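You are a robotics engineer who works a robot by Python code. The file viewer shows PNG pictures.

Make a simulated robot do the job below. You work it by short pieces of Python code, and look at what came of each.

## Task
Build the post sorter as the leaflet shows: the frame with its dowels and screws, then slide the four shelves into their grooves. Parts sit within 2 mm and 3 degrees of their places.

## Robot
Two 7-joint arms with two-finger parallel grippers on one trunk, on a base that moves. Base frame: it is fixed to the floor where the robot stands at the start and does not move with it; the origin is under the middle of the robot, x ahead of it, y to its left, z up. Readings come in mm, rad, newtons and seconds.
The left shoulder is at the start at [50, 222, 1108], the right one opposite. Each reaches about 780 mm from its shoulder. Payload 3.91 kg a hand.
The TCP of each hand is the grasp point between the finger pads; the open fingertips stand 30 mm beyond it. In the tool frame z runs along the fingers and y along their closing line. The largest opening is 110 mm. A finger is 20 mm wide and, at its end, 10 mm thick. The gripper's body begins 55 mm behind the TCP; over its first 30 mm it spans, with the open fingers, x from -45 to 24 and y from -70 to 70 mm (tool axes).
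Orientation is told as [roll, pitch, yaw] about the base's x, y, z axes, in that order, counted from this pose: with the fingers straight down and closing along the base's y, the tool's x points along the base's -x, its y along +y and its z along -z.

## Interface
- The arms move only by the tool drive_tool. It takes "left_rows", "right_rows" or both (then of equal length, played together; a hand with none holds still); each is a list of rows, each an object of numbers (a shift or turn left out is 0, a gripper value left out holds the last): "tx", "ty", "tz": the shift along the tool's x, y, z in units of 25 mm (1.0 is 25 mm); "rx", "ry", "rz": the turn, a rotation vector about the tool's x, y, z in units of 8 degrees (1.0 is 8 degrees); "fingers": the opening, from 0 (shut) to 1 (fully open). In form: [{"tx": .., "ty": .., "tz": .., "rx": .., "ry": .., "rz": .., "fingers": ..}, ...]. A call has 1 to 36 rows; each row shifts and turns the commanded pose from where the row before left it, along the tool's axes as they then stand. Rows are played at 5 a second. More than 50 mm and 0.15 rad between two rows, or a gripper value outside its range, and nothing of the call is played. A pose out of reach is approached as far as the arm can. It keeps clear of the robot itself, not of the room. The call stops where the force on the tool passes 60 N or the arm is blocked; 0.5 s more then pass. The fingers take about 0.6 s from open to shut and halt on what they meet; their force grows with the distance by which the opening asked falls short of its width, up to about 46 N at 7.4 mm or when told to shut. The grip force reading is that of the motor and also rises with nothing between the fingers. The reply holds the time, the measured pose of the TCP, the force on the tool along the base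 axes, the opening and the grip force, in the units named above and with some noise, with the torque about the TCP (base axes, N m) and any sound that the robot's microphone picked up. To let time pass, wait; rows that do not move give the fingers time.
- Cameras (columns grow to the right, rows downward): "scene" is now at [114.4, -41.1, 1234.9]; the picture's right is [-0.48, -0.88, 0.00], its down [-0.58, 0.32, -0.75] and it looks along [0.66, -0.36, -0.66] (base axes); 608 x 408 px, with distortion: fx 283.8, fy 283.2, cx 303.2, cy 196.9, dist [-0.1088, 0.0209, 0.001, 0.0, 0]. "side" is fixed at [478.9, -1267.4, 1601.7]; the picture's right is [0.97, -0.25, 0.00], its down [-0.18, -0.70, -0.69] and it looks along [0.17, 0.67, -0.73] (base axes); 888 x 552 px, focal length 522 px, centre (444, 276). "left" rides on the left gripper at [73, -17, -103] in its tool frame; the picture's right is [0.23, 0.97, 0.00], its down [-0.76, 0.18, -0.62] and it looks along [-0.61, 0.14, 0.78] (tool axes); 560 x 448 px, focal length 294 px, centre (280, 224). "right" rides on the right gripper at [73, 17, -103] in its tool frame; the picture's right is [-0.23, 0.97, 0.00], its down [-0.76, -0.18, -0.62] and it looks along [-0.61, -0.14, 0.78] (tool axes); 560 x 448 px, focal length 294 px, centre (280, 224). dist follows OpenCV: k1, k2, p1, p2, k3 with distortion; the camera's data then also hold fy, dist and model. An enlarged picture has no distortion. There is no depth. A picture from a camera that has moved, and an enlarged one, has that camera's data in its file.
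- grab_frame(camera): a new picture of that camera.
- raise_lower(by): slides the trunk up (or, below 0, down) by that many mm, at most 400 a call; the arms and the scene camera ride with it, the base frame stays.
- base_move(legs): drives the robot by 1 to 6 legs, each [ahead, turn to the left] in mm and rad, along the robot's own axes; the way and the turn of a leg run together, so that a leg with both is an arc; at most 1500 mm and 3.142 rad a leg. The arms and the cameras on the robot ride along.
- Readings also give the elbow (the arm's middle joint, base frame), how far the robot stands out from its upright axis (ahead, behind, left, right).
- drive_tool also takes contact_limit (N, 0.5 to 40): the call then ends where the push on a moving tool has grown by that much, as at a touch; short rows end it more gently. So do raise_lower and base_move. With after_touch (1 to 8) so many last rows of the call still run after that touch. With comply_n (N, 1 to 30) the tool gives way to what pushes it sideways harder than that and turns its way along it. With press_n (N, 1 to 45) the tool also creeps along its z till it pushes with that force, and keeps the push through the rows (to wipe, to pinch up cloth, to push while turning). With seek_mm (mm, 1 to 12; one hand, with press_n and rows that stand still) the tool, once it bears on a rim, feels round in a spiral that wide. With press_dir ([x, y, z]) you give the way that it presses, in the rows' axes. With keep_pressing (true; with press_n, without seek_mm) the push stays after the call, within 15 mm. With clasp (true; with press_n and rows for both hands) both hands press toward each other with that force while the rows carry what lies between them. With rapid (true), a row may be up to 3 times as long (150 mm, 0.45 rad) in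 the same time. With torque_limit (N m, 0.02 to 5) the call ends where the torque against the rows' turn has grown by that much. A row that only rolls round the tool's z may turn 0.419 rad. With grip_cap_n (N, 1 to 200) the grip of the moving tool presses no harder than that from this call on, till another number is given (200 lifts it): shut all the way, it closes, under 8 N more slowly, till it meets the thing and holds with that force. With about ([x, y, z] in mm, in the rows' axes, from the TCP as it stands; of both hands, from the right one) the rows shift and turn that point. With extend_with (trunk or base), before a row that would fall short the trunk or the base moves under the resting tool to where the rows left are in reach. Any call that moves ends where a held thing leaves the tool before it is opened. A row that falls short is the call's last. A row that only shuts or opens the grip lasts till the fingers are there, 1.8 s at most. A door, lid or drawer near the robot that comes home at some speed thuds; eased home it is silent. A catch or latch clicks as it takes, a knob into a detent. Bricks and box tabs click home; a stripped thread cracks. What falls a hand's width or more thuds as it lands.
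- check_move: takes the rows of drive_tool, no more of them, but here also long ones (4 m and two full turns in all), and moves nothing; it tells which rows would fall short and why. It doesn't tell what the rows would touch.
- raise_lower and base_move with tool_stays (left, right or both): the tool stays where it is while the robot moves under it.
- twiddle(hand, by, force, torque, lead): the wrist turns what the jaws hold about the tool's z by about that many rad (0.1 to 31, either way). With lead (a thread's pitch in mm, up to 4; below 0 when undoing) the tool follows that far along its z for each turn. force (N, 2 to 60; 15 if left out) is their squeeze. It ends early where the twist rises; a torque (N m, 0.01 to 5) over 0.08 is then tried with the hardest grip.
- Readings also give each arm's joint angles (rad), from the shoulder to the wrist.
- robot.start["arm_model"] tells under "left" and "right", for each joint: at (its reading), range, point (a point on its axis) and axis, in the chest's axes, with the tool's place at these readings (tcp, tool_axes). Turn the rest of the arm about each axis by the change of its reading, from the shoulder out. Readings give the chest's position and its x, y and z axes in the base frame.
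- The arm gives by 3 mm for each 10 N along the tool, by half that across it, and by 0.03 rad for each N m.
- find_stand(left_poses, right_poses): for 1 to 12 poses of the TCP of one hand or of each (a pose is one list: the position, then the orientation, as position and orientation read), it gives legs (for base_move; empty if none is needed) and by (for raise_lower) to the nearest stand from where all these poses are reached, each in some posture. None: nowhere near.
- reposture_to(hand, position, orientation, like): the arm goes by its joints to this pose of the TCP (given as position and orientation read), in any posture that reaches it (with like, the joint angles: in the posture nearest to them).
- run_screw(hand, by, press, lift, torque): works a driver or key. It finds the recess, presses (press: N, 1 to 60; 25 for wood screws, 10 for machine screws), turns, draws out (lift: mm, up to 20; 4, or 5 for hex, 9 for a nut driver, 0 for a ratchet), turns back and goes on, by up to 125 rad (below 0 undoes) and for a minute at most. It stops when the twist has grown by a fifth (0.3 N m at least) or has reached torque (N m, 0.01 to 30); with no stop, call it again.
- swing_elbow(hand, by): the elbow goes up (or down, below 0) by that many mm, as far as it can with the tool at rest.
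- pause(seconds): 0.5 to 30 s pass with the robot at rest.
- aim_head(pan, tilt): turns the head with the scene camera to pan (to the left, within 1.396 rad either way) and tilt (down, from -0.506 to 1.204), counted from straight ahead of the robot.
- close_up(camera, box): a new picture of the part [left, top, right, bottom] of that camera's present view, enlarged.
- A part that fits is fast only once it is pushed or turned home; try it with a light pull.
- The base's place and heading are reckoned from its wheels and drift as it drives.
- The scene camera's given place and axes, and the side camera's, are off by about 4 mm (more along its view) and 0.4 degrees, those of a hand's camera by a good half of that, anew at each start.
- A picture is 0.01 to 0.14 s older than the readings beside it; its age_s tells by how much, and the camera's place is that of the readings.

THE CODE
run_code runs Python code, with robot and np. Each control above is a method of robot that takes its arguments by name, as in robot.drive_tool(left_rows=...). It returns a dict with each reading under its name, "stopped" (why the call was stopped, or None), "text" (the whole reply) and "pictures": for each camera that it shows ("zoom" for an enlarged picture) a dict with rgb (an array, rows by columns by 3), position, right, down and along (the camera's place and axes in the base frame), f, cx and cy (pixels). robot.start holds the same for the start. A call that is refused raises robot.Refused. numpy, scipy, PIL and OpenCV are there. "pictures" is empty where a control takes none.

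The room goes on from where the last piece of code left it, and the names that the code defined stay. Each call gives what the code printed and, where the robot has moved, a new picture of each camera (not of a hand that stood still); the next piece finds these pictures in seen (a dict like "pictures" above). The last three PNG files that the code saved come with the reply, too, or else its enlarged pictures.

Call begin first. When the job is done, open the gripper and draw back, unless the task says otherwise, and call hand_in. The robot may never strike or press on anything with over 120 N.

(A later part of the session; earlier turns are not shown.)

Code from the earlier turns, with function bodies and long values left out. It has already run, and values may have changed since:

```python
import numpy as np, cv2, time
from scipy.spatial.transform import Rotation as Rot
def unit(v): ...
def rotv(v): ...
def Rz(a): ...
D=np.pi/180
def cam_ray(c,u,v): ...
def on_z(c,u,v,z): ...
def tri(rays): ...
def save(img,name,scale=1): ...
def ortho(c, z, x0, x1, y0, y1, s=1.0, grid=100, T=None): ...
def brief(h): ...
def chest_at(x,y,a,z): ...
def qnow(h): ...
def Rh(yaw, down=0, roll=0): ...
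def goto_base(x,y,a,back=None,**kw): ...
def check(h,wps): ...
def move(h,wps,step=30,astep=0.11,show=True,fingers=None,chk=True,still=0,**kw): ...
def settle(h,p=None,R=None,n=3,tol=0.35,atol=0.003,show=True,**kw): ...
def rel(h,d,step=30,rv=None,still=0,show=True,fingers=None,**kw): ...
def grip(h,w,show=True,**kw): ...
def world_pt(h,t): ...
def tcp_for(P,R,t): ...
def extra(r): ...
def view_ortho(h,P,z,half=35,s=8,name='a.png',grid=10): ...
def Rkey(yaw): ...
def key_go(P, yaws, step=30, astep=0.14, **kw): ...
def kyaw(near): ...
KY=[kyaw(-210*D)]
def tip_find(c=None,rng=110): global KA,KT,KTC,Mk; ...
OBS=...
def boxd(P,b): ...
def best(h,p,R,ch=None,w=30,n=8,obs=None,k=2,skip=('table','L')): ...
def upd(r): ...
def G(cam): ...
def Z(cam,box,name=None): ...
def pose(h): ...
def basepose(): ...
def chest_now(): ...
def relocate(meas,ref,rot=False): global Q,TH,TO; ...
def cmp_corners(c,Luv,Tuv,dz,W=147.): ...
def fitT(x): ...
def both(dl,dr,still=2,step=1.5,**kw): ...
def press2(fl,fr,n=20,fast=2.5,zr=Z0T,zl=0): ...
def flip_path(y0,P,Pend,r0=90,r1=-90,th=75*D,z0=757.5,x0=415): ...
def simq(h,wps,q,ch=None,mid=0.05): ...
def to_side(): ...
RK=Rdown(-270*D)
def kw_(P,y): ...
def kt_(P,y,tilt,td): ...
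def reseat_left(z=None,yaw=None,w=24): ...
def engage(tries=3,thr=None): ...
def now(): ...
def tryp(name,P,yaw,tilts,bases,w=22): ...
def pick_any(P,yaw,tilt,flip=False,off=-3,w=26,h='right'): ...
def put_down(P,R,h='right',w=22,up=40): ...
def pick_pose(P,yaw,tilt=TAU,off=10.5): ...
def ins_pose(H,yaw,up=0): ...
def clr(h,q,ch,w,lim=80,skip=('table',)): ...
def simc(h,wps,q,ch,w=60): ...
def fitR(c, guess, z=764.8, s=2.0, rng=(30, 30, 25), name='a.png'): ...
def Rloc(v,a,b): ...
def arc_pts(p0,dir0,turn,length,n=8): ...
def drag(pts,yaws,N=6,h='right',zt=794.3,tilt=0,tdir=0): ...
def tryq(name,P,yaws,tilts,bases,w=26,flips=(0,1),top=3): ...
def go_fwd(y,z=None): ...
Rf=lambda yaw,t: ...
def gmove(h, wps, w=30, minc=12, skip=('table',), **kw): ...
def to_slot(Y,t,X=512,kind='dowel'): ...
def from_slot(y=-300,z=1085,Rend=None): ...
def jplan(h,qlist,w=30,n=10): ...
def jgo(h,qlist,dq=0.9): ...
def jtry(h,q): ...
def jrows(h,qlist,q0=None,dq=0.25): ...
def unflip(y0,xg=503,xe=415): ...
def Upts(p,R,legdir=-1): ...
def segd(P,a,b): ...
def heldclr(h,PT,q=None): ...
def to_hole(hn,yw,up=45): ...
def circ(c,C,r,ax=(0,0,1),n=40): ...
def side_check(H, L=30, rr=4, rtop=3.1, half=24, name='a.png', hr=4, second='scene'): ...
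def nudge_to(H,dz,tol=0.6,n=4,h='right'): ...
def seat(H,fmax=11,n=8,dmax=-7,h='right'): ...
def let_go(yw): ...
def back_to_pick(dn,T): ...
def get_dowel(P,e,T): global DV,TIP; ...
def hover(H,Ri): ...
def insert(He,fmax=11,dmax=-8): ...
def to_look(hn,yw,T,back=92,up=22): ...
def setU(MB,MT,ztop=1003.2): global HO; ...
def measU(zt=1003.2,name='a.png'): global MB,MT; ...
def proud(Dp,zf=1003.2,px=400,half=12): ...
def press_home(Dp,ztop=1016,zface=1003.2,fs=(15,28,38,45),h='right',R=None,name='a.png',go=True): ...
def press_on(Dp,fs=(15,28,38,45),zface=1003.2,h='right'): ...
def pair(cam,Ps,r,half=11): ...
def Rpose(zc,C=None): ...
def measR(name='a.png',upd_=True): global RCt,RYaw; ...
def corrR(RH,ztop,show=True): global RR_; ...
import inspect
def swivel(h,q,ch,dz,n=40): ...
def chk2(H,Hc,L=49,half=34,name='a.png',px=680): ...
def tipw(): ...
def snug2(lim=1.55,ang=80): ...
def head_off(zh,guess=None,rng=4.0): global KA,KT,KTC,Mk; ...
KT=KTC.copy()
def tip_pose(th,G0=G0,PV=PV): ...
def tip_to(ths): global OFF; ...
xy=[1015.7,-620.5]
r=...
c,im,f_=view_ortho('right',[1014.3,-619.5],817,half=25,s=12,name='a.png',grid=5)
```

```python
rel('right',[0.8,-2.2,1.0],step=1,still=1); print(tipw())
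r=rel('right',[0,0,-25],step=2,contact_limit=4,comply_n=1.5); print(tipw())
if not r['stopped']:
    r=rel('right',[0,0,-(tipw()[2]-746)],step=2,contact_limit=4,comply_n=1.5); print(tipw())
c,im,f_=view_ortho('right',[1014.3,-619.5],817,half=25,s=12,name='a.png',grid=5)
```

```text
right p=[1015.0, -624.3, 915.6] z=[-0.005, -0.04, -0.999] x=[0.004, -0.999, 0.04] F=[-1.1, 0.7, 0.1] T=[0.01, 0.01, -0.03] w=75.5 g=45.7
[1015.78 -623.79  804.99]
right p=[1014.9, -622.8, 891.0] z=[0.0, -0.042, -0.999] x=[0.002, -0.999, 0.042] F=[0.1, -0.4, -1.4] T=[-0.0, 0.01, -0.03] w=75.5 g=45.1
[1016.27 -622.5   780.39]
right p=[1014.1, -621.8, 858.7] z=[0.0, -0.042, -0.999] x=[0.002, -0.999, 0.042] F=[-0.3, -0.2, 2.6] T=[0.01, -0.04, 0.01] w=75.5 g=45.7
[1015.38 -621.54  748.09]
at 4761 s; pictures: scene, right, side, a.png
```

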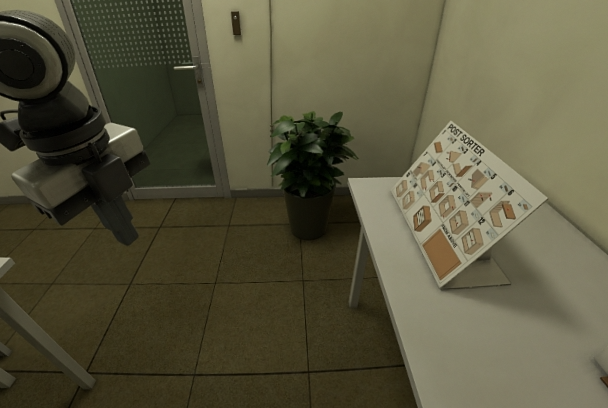

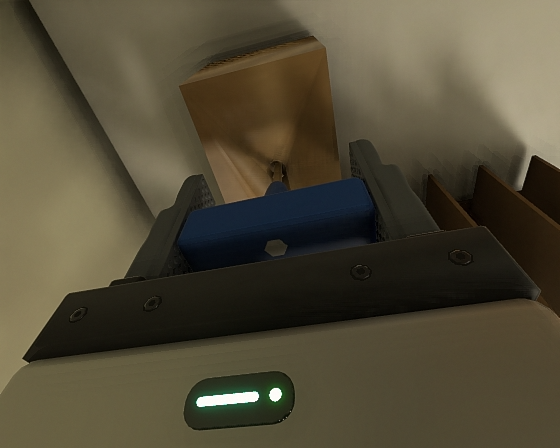

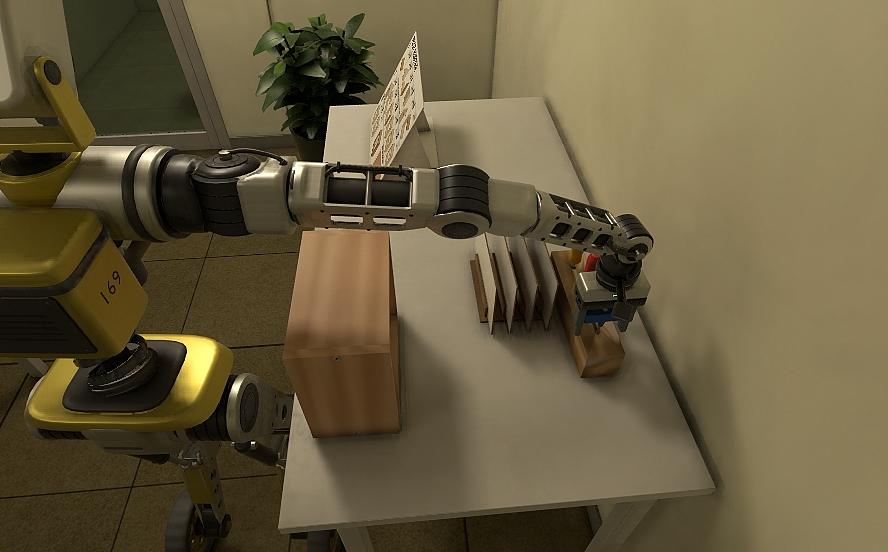

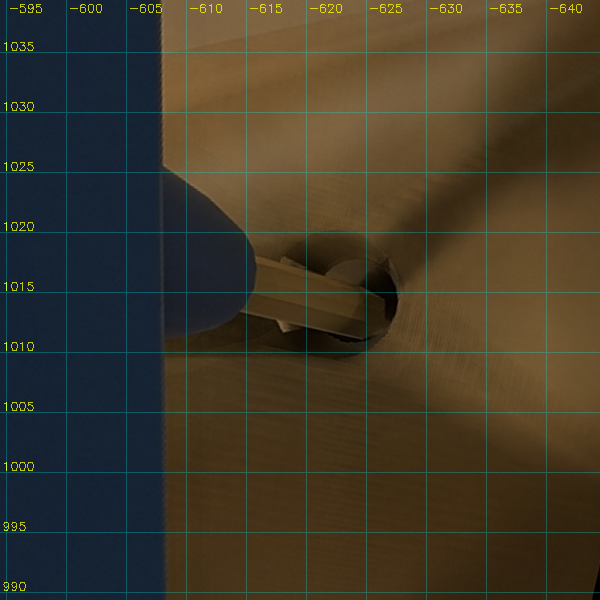

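```python
upd(robot.drive_tool(right_rows=[dict(fingers=float(x/110)) for x in (72,76,82,90,100,100)])); print(brief('right'))
r=rel('right',[0,-2,110],step=10,contact_limit=5)
gmove('right',[([900,-560,1030],RK)],w=100,astep=0.13)
V1=G('right'); 
gmove('right',[([880,-330,1030],RK)],w=100,astep=0.13)
V2=G('right'); save(np.hstack([V1['rgb'],V2['rgb']]),'a.png')
```

```text
right p=[1015.0, -622.3, 856.8] z=[-0.003, -0.039, -0.999] x=[0.004, -0.999, 0.039] F=[-0.0, -0.4, 0.3] T=[0.01, -0.03, -0.01] w=100.3 g=0.1
right p=[1015.1, -624.0, 967.5] z=[-0.002, -0.041, -0.999] x=[0.005, -0.999, 0.041] F=[-0.5, 0.2, -0.8] T=[0.02, 0.01, 0.04] w=100.3 g=0.1
right p=[900.9, -558.8, 1031.0] z=[0.008, -0.004, -1.0] x=[-0.007, -1.0, 0.004] F=[0.5, 0.2, 0.2] T=[-0.01, 0.01, -0.01] w=100.3 g=0.1 [ 1.3   2.11 -1.33  1.51  1.7  -1.58 -0.68] {'drv': 51}
right p=[877.7, -330.1, 1029.7] z=[-0.008, 0.001, -1.0] x=[0.001, -1.0, -0.001] F=[0.2, 0.0, -0.7] T=[0.01, 0.0, -0.04] w=100.3 g=0.1 [ 1.28  1.43 -1.04  1.15  1.44 -1.77 -0.41] {}
at 4772 s; pictures: scene, right, side, a.png
```

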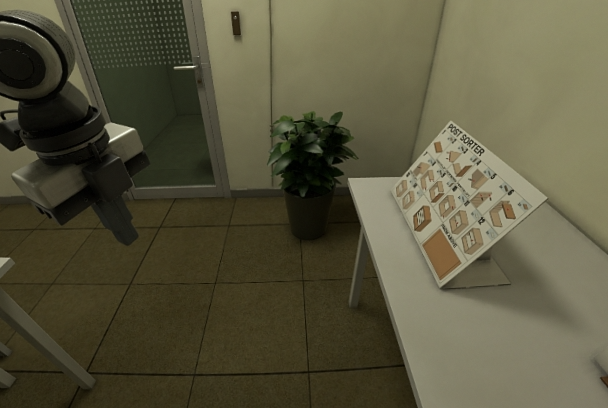

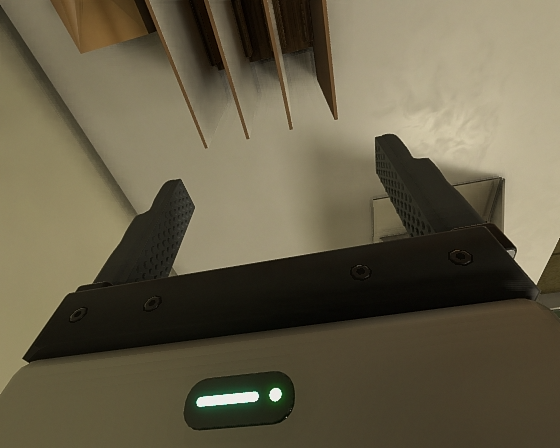

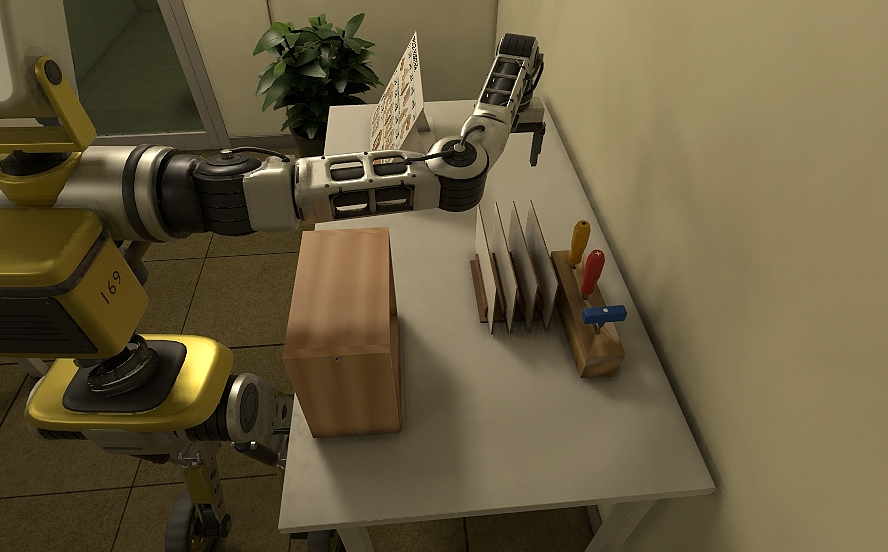

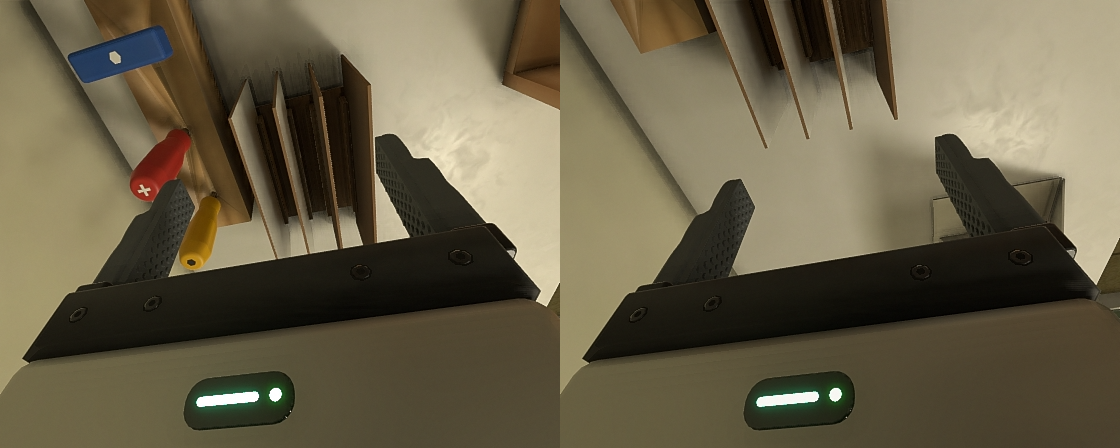

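```python
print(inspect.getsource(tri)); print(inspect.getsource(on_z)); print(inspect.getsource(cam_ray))
for z in (885,890,895):
    print(z,[np.round(on_z(V1,u,v,z)[:2],1).tolist() for u,v in ((370,86),(320,96),(274,108),(229,120))],[np.round(on_z(V2,u,v,z)[:2],1).tolist() for u,v in ((336,119),(290,129),(247,138),(206,148))])
print([np.round(on_z(V1,u,v,755)[:2],1).tolist() for u,v in ((342,55),(309,63),(278,71),(249,79))])
gmove('right',[([830,-470,1050],RK)],w=100,astep=0.13)
V3=G('right'); c=Z('right',[150,0,470,256]); V3z=c; save(c['rgb'],'a.png')
```

```text
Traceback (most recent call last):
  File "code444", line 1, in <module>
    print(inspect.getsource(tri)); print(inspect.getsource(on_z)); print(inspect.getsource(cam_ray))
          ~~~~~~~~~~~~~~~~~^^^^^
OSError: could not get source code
at 4772 s; pictures: none, as the robot has not moved
```

```python
for z in (885,890,895):
    print(z,[np.round(on_z(V1,u,v,z)[:2],1).tolist() for u,v in ((370,86),(320,96),(274,108),(229,120))],[np.round(on_z(V2,u,v,z)[:2],1).tolist() for u,v in ((336,119),(290,129),(247,138),(206,148))])
print([np.round(on_z(V1,u,v,755)[:2],1).tolist() for u,v in ((342,55),(309,63),(278,71),(249,79))])
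gmove('right',[([790,-490,1050],RK)],w=100,astep=0.13)
V3=G('right'); c=Z('right',[150,0,470,256]); V3z=c; save(c['rgb'],'a.png')
```

```text
885 [[828.3, -558.6], [867.5, -560.3], [905.7, -559.9], [945.0, -559.2]] [[830.2, -310.5], [869.5, -311.0], [907.6, -311.9], [945.8, -311.4]]
890 [[829.4, -560.1], [867.8, -561.8], [905.2, -561.3], [943.7, -560.6]] [[830.8, -312.4], [869.3, -312.9], [906.6, -313.7], [944.0, -313.3]]
895 [[830.5, -561.6], [868.1, -563.2], [904.7, -562.8], [942.4, -562.1]] [[831.4, -314.3], [869.1, -314.8], [905.6, -315.6], [942.2, -315.2]]
[[829.5, -560.2], [867.1, -560.9], [903.5, -561.2], [938.9, -560.9]]
right p=[790.1, -489.0, 1047.9] z=[0.001, 0.006, -1.0] x=[0.003, -1.0, -0.006] F=[0.1, -0.2, -0.7] T=[-0.04, 0.0, 0.0] w=100.3 g=0.1 [ 1.35  2.09 -1.24  1.93  1.72 -1.66 -0.24] {}
at 4773 s; pictures: scene, right, side, a.png
```

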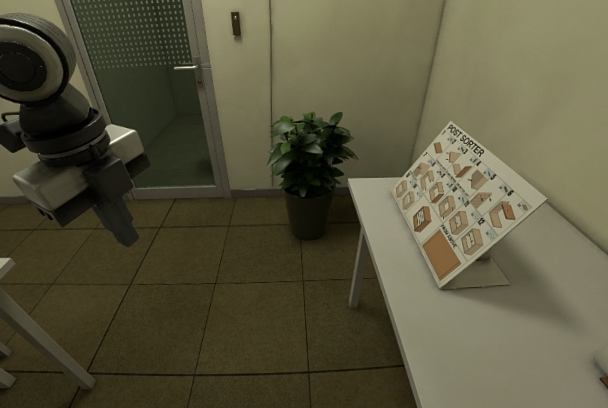

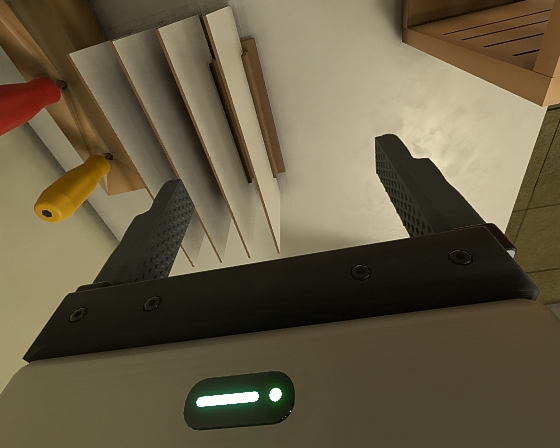

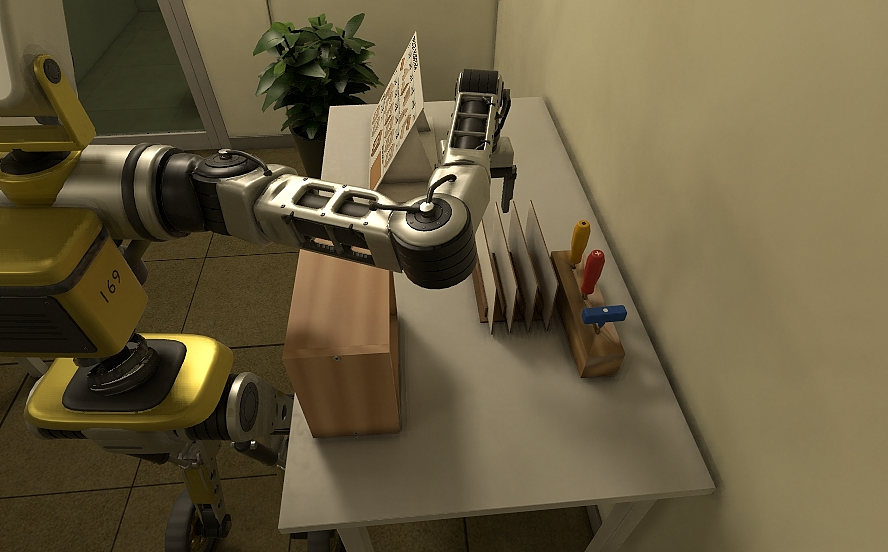

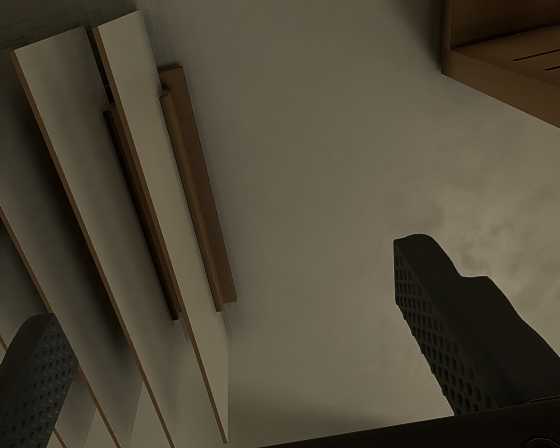

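```python
def ray_(c,u,v):
    P=on_z(c,u,v,800.); return (np.array(c['position']),unit(P-c['position']))
def tri_(rs):
    A=sum(np.eye(3)-np.outer(d,d) for o,d in rs); b=sum((np.eye(3)-np.outer(d,d))@o for o,d in rs); P=np.linalg.solve(A,b)
    return P,max(np.linalg.norm(np.cross(P-o,d)) for o,d in rs)
for a,b in zip(((370,86),(320,96),(274,108),(229,120),(342,55),(309,63)),((204.5,16),(157.5,28.5),(112,41),(69.5,54),(230,6),(198,15))):
    P,e=tri_([ray_(V1,*a),ray_(V3,*b)]); print(np.round(P,1),round(e,2))
for a,b in zip(((336,119),(290,129),(247,138),(206,148)),((279,254),(249,258),(221,262),(193,266))):
    P,e=tri_([ray_(V2,*a),ray_(V3,*b)]); print(np.round(P,1),round(e,2))
```

```text
[ 828.3 -559.7  886.7] 0.75
[ 867.  -560.5  883. ] 0.8
[ 905.  -560.7  884.5] 1.2
[ 944.3 -560.1  883. ] 1.77
[ 827.8 -559.3  746.1] 0.98
[ 866.1 -559.7  743.7] 1.01
[ 830.4 -311.9  889.5] 0.45
[ 869.2 -312.   887.9] 0.2
[ 906.9 -312.5  887. ] 0.32
[ 946.  -311.4  884.8] 0.21
at 4773 s; pictures: none, as the robot has not moved
```

```python
cs=G('side')
def on_y(c,u,v,y):
    o,d=ray_(c,u,v); return o+d*(y-o[1])/d[1]
def on_x(c,u,v,x):
    o,d=ray_(c,u,v); return o+d*(x-o[0])/d[0]
print('hip',np.round(on_y(cs,100,257,-335)),'thigh top',np.round(on_y(cs,140,245,-335)),np.round(on_y(cs,200,290,-335)),'knee',np.round(on_y(cs,232,345,-335)),np.round(on_y(cs,252,340,-335)))
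SX=[829.3,868.1,906.,945.]; SY=-436.; SZ=887.
RP2=Rh(0,90*D,-90*D)
for b in ((227,-636,84,1172),(185,-335,65,1150)):
    ch=chest_at(b[0],b[1],b[2]*D,b[3]); print(b)
    for R_,nm in ((RK,'RK'),(RP2,'RP2')):
        for x,z in ((829,889),(945,889),(945,1060)):
            print('  ',nm,x,z,[(q,m) for q,m,c in best('right',[x,SY,z],R_,ch,w=20,k=3,skip=('table','rack','rackb')) if q[5]<0][:1])
for b in ((-90,-560,0,1130),(-90,-560,0,1060)):
    ch=chest_at(b[0],b[1],b[2]*D,b[3]); print(b)
    for roll in (90,-90):
        for x,z in ((345,833),(492,833),(345,937),(492,937)):
            print('  ',roll,x,z,[(q,m) for q,m,c in best('right',[x,-610,z],Rh(0,0,roll*D),ch,w=20,k=3,skip=('table','U')) if q[5]<0][:1])
```

```text
hip [  32. -335.  833.] thigh top [ 124. -335.  858.] [ 195. -335.  712.] knee [ 205. -335.  500.] [ 259. -335.  514.]
(227, -636, 84, 1172)
   RK 829 889 [([1.46, 0.21, 1.8, 1.66, -1.44, -1.38, -2.01], 0.62)]
   RK 945 889 [([-0.42, 1.41, 0.33, 1.03, 1.49, -1.41, -0.7], 0.59)]
   RK 945 1060 [([1.96, 0.59, 1.62, 1.05, -1.98, -1.51, -1.72], 0.5)]
   RP2 829 889 [([1.47, 0.22, 1.8, 1.66, -1.45, -1.37, 1.13], 0.62)]
   RP2 945 889 []
   RP2 945 1060 [([1.95, 0.59, 1.61, 1.05, -1.97, -1.51, 1.42], 0.5)]
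(185, -335, 65, 1150)
   RK 829 889 [([1.45, 0.45, 1.75, 1.63, -1.45, -1.45, -2.53], 0.47)]
   RK 945 889 [([1.43, 0.78, 1.77, 0.9, -1.56, -1.43, -2.13], 0.57)]
   RK 945 1060 [([2.06, 0.77, 1.55, 0.86, -2.04, -1.56, -2.06], 0.45)]
   RP2 829 889 [([1.58, 0.47, 1.81, 1.63, -1.56, -1.33, 0.6], 0.67)]
   RP2 945 889 [([1.43, 0.78, 1.77, 0.9, -1.56, -1.43, 1.01], 0.58)]
   RP2 945 1060 [([2.05, 0.77, 1.54, 0.86, -2.03, -1.57, 1.08], 0.44)]
(-90, -560, 0, 1130)
   90 345 833 [([0.04, 0.25, -0.92, 1.8, -1.35, -0.94, -0.06], 0.66)]
   90 492 833 [([0.69, 0.27, -1.32, 1.34, -0.94, -1.06, 0.25], 0.67)]
   90 345 937 [([0.11, 0.23, -0.9, 2.11, -1.07, -1.05, -0.48], 0.4)]
   90 492 937 [([0.82, 0.36, -1.27, 1.64, -0.68, -1.16, -0.04], 0.76)]
   -90 345 833 [([1.0, 0.33, -2.07, 1.8, -0.66, -1.77, -2.69], 0.23)]
   -90 492 833 [([1.16, 0.22, -2.05, 1.34, -0.47, -1.37, -2.51], 0.49)]
   -90 345 937 [([-0.19, -0.09, -0.61, 2.11, -1.13, -0.65, 2.39], 0.31)]
   -90 492 937 [([1.5, 0.26, -2.15, 1.64, -0.21, -1.46, -2.55], 0.42)]
(-90, -560, 0, 1060)
   90 345 833 [([0.07, 0.25, -0.9, 2.02, -1.16, -1.0, -0.35], 0.49)]
   90 492 833 [([0.77, 0.34, -1.28, 1.56, -0.76, -1.12, 0.04], 0.74)]
   90 345 937 [([0.22, 0.17, -0.88, 2.25, -0.9, -1.19, -0.72], 0.26)]
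   90 492 937 [([0.94, 0.38, -1.23, 1.77, -0.5, -1.25, -0.18], 0.74)]
   -90 345 833 [([-0.26, -0.13, -0.54, 2.02, -1.28, -0.51, 2.54], 0.27)]
   -90 492 833 [([1.39, 0.26, -2.12, 1.56, -0.29, -1.44, -2.55], 0.44)]
   -90 345 937 [([0.03, -0.02, -0.73, 2.25, -0.93, -0.97, 2.22], 0.26)]
   -90 492 937 [([1.73, 0.27, -2.18, 1.77, -0.03, -1.46, -2.56], 0.39)]
at 4773 s; pictures: none, as the robot has not moved
```

```python
grip('right',22,show=False)
wps=[([815,-460,1030],Rh(0,90*D,150*D)),([825,-440,1010],Rh(0,90*D,210*D)),([829,-436,985],RP2),([829,-436,940],RP2)]
simc('right',wps+[([829,-436,889],RP2)],qnow('right'),chest_now(),w=22)
gmove('right',wps,w=22,astep=0.13)
def shelf_view(x,name='a.png',z=SZ):
    c=Z('right',[170,20,390,196]); im=ortho(c,z,x-30,x+30,-575,-375,6,10); save(im,name); return c,(lambda u,v: np.array([x+30-v/6,-375-u/6,z]))
c,f_=shelf_view(829)
```

```text
[ 815 -460 1030] [ 1.02  2.01 -1.1   1.8   1.78 -1.48  0.77] 0.0 0.4 {} elb [ 717. -730. 1241.]
  [ 825 -440 1010] [ 0.85  1.96 -1.03  1.72  1.8  -1.39  1.8 ] 0.0 0.55 {} elb [ 725. -708. 1247.]
  [ 829 -436  985] [ 0.29  2.09 -0.84  1.7   2.06 -1.06  2.74] 0.0 0.26 {'rack': 59} elb [ 713. -666. 1308.]
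  [ 829 -436  940] [ 0.08  2.07 -0.82  1.69  2.12 -0.88  2.72] 0.0 0.29 {'rack': 12} elb [ 718. -637. 1306.]
  [ 829 -436  889] [-0.21  2.04 -0.73  1.65  2.22 -0.69  2.66] 0.0 0.31 {'rack': -37, 'rackb': 68} elb [ 726. -601. 1292.]
right p=[830.5, -435.6, 939.8] z=[0.002, -0.004, -1.0] x=[0.0, 1.0, -0.004] F=[-0.2, 0.2, -0.3] T=[-0.02, -0.0, -0.03] w=21.7 g=0.0 [ 1.09  1.86 -1.37  1.69  1.67 -1.3   2.87] {'rack': 12}
at 4782 s; pictures: scene, right, side, a.png
```

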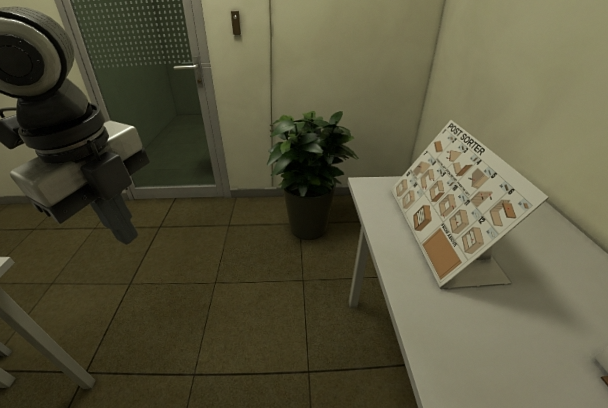

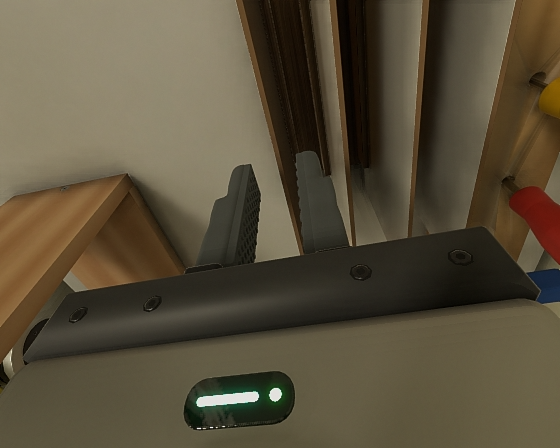

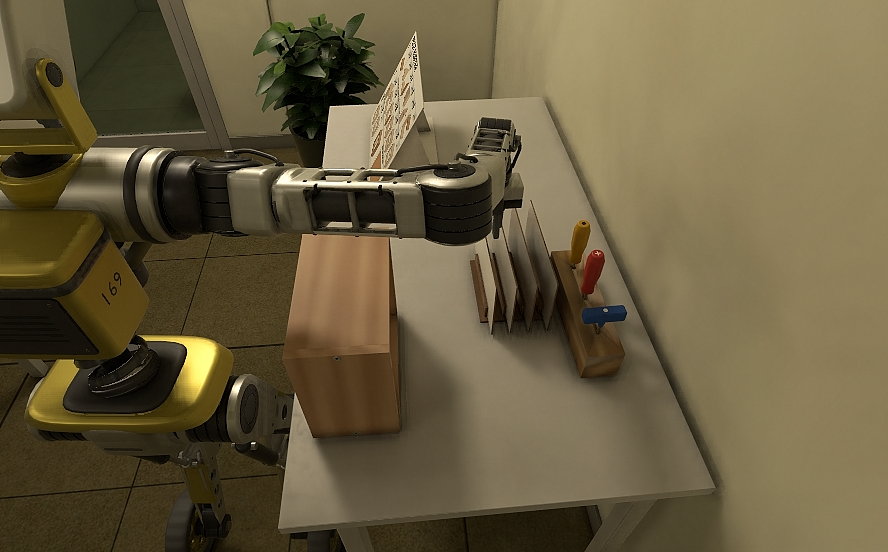

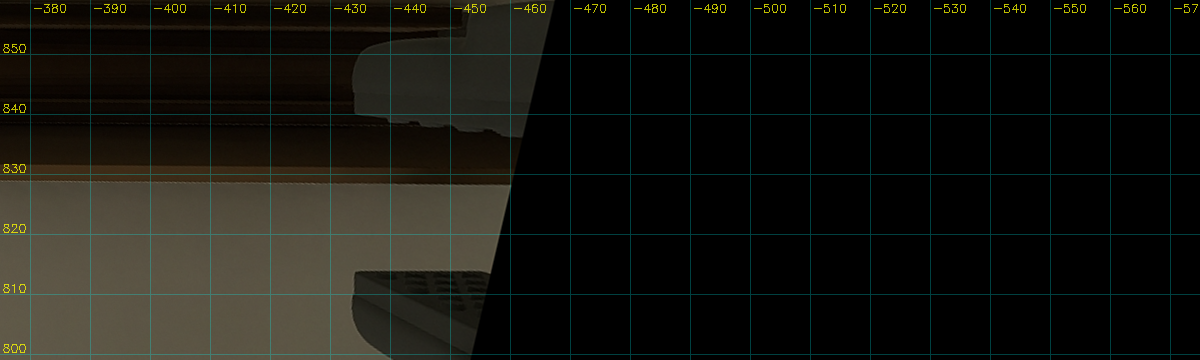

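```python
def pick_shelf(x,y,yaw=-0.4,lean=0.0):
    R=Rz(yaw*D)@rotv(np.array([0,lean*D,0]))@RP2
    settle('right',[x+np.tan(lean*D)*35,y,922],R,n=2,tol=0.8,atol=0.006,show=False)
    r=move('right',[([x,y,889],R)],step=5,contact_limit=3,show=False)
    if r['stopped']: return False
    settle('right',[x,y,889],R,n=3,tol=0.8,atol=0.005)
    grip('right',0); PG[0]=pose('right')[0].copy()
    r=rel('right',[np.tan(lean*D)*60,0,60],step=4,contact_limit=6,still=2)
    return not r['stopped']
PG=[None]
ok=pick_shelf(829.8,-436); print(ok,PG)
```

```text
settled 2 err [-0.67 -0.45 -0.6 ] 0.007
right p=[830.6, -435.6, 889.6] z=[0.002, -0.009, -1.0] x=[0.006, 1.0, -0.009] F=[-0.5, 0.1, -0.4] T=[-0.02, -0.03, -0.01] w=2.3 g=46.1
right p=[830.7, -435.1, 947.1] z=[-0.0, -0.007, -1.0] x=[0.008, 1.0, -0.007] F=[0.3, 0.7, -0.1] T=[-0.0, 0.01, 0.01] w=2.3 g=46.0
True [array([ 830.58, -435.63,  889.6 ])]
at 4792 s; pictures: scene, right, side
```

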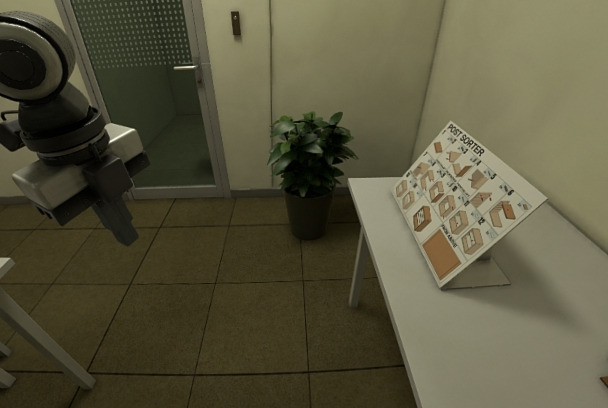

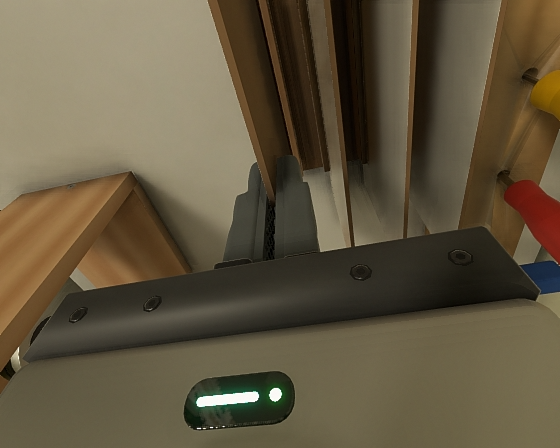

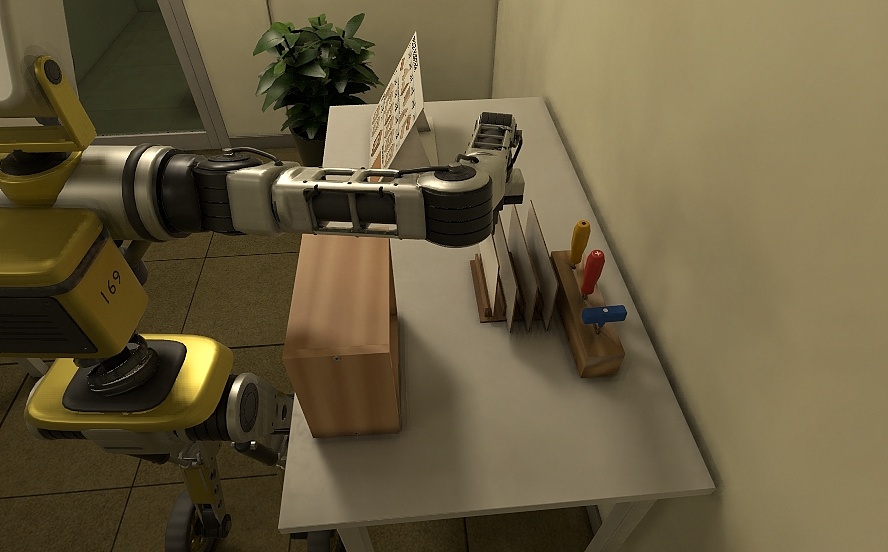

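```python
SHP=[np.array([x,0,z],float) for x in np.linspace(-124,124,9) for z in (2,70,140)]
def shelf_clr(wps,start=None,skip=('table',)):
    p0,Ra=pose('right') if start is None else start
    for p,R in wps:
        p=np.array(p,float); rv=Rot.from_matrix(R@Ra.T).as_rotvec(); w={}
        for t in np.linspace(0.1,1,10):
            pp=p0+(p-p0)*t; RR=rotv(rv*t)@Ra
            for k,b in OBS.items():
                if k in skip: continue
                kk='leaf' if k.startswith('lf') else k
                w[kk]=min(w.get(kk,999),min(boxd(pp+RR@s,b) for s in SHP))
        print('  shelf',np.round(p),{k:round(v) for k,v in w.items() if v<70}); p0,Ra=p,R
r=move('right',[([830,-436,1060],Rz(-0.4*D)@RP2)],step=12,contact_limit=6)
wps=[([770,-400,1130],Rh(10*D,88*D,240*D)),([690,-330,1165],Rh(35*D,80*D,190*D)),([610,-280,1170],Rh(60*D,75*D,140*D)),([540,-240,1170],Rh(84*D,72*D,90*D))]
shelf_clr(wps); simc('right',wps,qnow('right'),chest_now(),w=3); print(check('right',wps)['text'])
```

```text
right p=[826.3, -435.9, 1062.6] z=[0.0, 0.001, -1.0] x=[0.006, 1.0, 0.001] F=[0.1, -0.4, -1.0] T=[-0.01, 0.01, -0.02] w=2.3 g=46.4
  shelf [ 770. -400. 1130.] {'rack': 31}
  shelf [ 690. -330. 1165.] {}
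  shelf [ 610. -280. 1170.] {'leaf': 59}
  shelf [ 540. -240. 1170.] {}
  [ 770 -400 1130] [ 0.55  1.98 -0.4   1.76  1.92 -1.68  2.35] 0.0 0.25 {} elb [ 720. -683. 1279.]
  [ 690 -330 1165] [ 0.1   2.11  0.11  1.86  1.99 -1.54  1.33] 0.0 0.36 {} elb [ 703. -634. 1331.]
  [ 610 -280 1170] [-0.2   2.14  0.5   1.93  1.96 -1.45  0.3 ] 0.0 0.43 {} elb [ 700. -587. 1336.]
  [ 540 -240 1170] [-0.48  2.19  0.82  1.92  1.95 -1.36 -0.81] 0.0 0.37 {} elb [ 693. -540. 1332.]
every row is in reach
at 4797 s; pictures: scene, right, side
```

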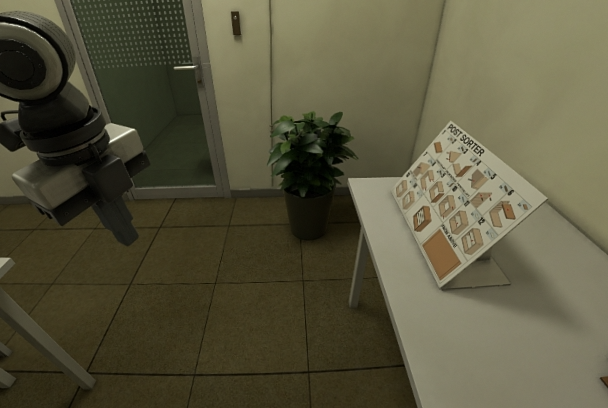

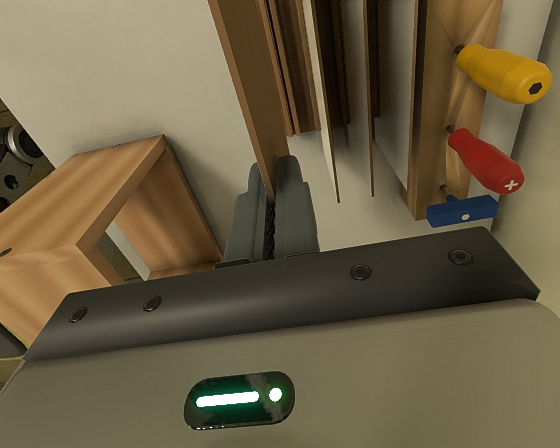

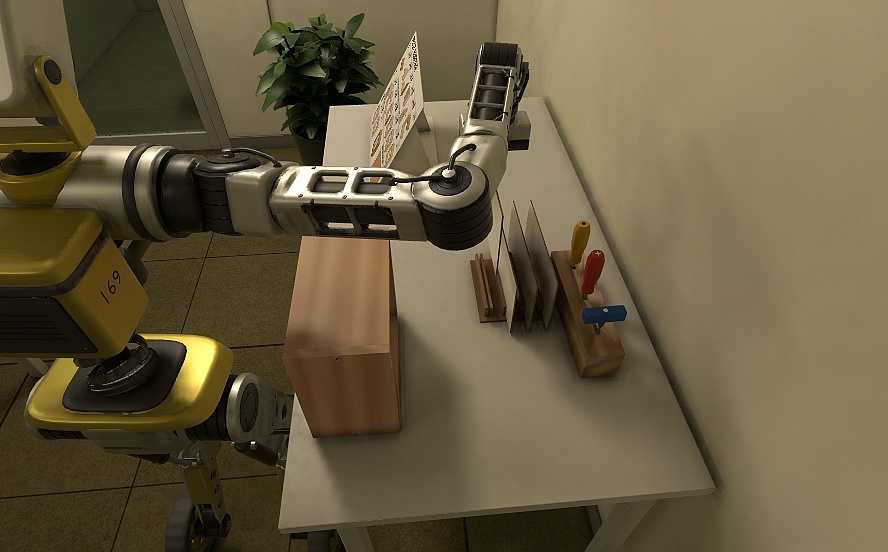

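```python
r=upd(robot.raise_lower(by=1220-chest_now()[0][2]))
wps=[([770,-400,1140],Rh(10*D,88*D,240*D)),([690,-330,1165],Rh(35*D,80*D,190*D)),([610,-280,1180],Rh(60*D,72*D,140*D)),([540,-240,1185],Rh(84*D,66*D,90*D))]
for w_ in wps: gmove('right',[w_],w=3,astep=0.11)
print(min(world_pt('right',s)[2] for s in SHP),chest_now()[0])
```

```text
right p=[771.5, -400.5, 1142.1] z=[0.035, 0.005, -0.999] x=[-0.647, 0.762, -0.019] F=[1.0, 0.4, -1.0] T=[0.02, 0.02, 0.01] w=2.3 g=46.0 [ 1.24  1.75 -0.92  1.81  1.68 -1.87  2.42] {}
right p=[689.7, -328.9, 1163.5] z=[0.142, 0.098, -0.985] x=[-0.896, -0.41, -0.17] F=[0.1, -0.2, -0.5] T=[-0.04, -0.03, 0.01] w=2.3 g=46.1 [ 1.27  1.45 -0.79  1.96  1.54 -1.99  1.48] {}
right p=[608.9, -281.2, 1179.9] z=[0.156, 0.263, -0.952] x=[0.191, -0.954, -0.232] F=[-0.2, -0.1, -0.3] T=[-0.02, 0.03, 0.0] w=2.3 g=45.7 [ 1.4   1.23 -0.87  2.06  1.46 -1.96  0.44] {}
right p=[538.6, -240.1, 1185.5] z=[0.042, 0.411, -0.911] x=[0.994, -0.107, -0.002] F=[-0.7, -0.6, -0.8] T=[-0.04, -0.01, 0.0] w=2.3 g=46.0 [ 1.47  1.08 -0.94  2.07  1.44 -1.82 -0.68] {}
1057.7646211994806 [ 225.6  -636.59 1220.6 ]
at 4809 s; pictures: scene, right, left, side
```

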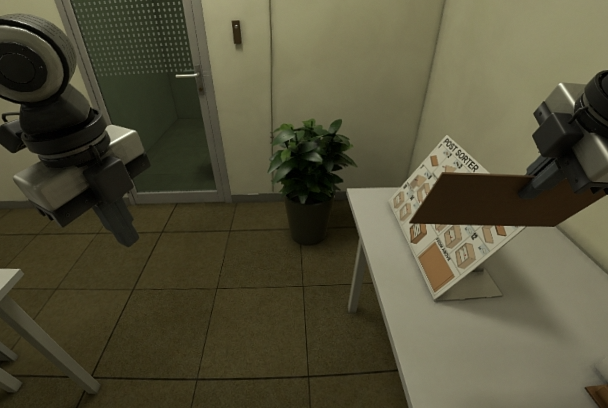

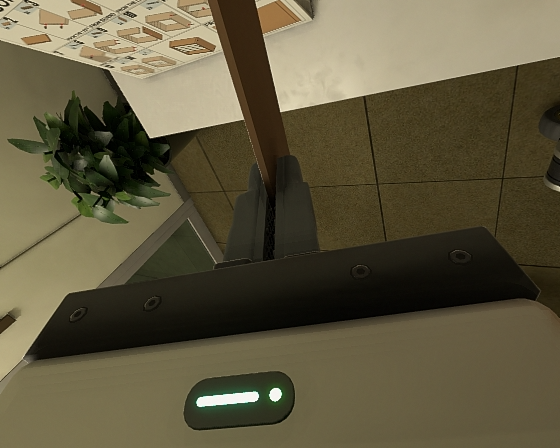

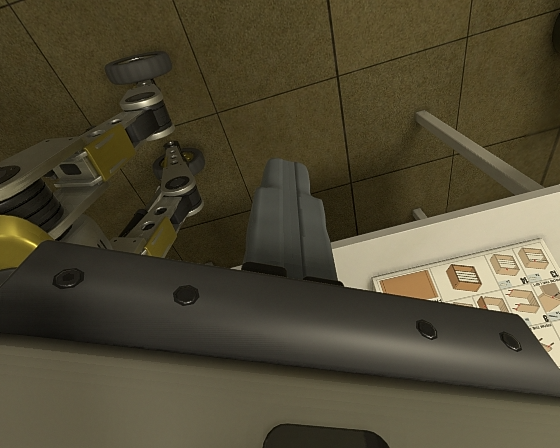

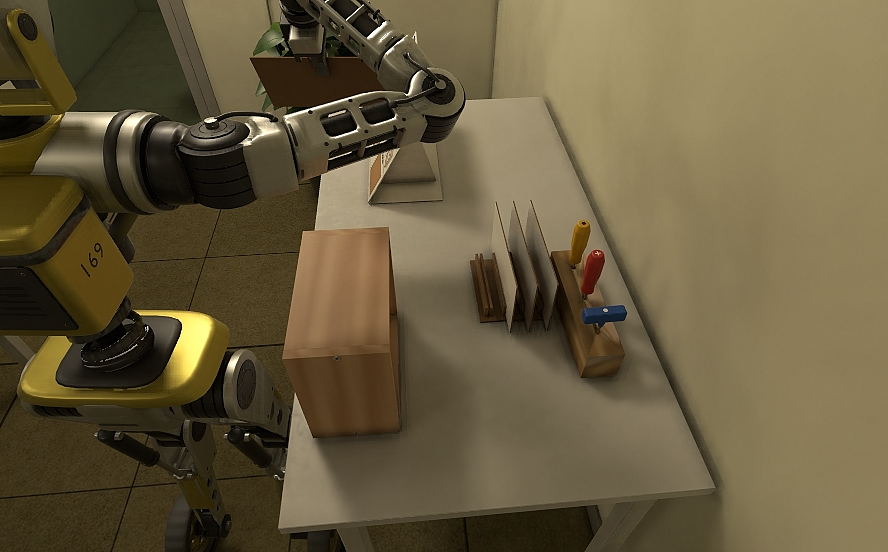

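```python
r=upd(robot.base_move(legs=[[0,0.16],[300,0.14]])); print(r['stopped'],np.round(basepose(),3),extra(r))
if not r['stopped'] and basepose()[0]<200:
    r=goto_base(-90,-560,0,back=True); print(extra(r)); print(brief('right'))
```

```text
None [ 188.39 -342.37    1.76] []
legs [[0.0, -1.092], [-353.362, 0.0], [0.0, -0.664]]
stopped None base [ -90.9  -562.08    0.01]
[]
right p=[338.6, -830.9, 1186.8] z=[0.411, 0.003, -0.911] x=[0.006, -1.0, -0.001] F=[1.1, -0.7, -1.3] T=[0.02, 0.0, 0.0] w=2.3 g=46.0
at 4819 s; pictures: scene, right, left, side
```

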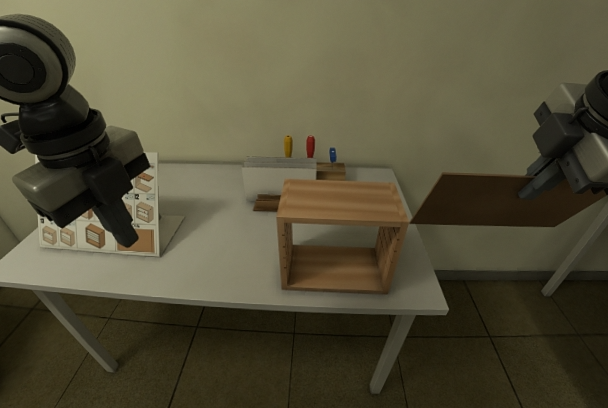

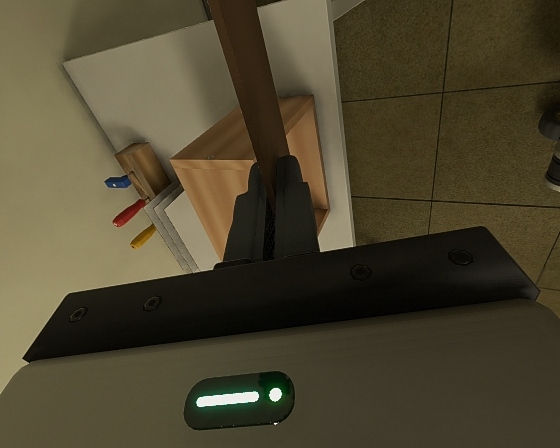

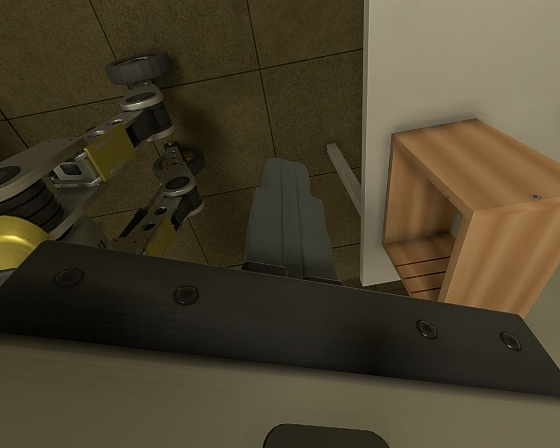

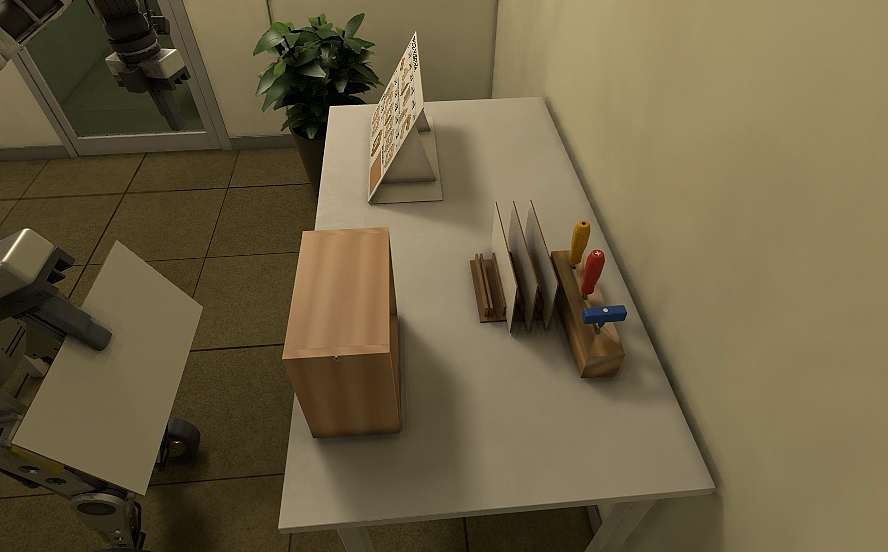

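```python
r=upd(robot.raise_lower(by=1070-chest_now()[0][2]))
RI=Rh(0,0,90*D)
wps=[([330,-760,960],Rh(0,40*D,90*D)),([320,-670,880],Rh(0,12*D,90*D)),([315,-610,845],RI)]
shelf_clr(wps); simc('right',wps,qnow('right'),chest_now(),w=3); t=check('right',wps)['text']; print(t)
if 'every' in t: gmove('right',wps,w=3,astep=0.11)
c=Z('scene',[250,150,430,300]); save(c['rgb'],'a.png'); print(c['position'])
```

```text
shelf [ 330. -760.  960.] {'U': 50}
  shelf [ 320. -670.  880.] {'U': 30}
  shelf [ 315. -610.  845.] {'U': 30}
  [ 330 -760  960] [ 1.18  1.05 -1.11  2.49  0.69 -1.59 -0.28] 0.0 0.02 {} elb [  118. -1034.  1019.]
  [ 320 -670  880] [ 0.84  0.69 -1.56  2.37 -0.52 -1.66 -0.06] 12.2 0.0 {} elb [ 143. -958.  911.]
  [ 315 -610  845] [ 0.62  0.46 -1.56  2.08 -0.95 -1.6  -0.05] 0.0 0.28 {} elb [ 122. -898.  849.]
right hand would fall short: row 2 (row 2: joint 4 at its end (1 is at the shoulder); short by 106.0 mm and 0.436 rad; another posture of the arm reaches the last pose; with extend_with the robot looks for a place from which the rows are in reach)
[  45.03 -560.13 1197.94]
at 4821 s; pictures: scene, right, left, side, a.png
```

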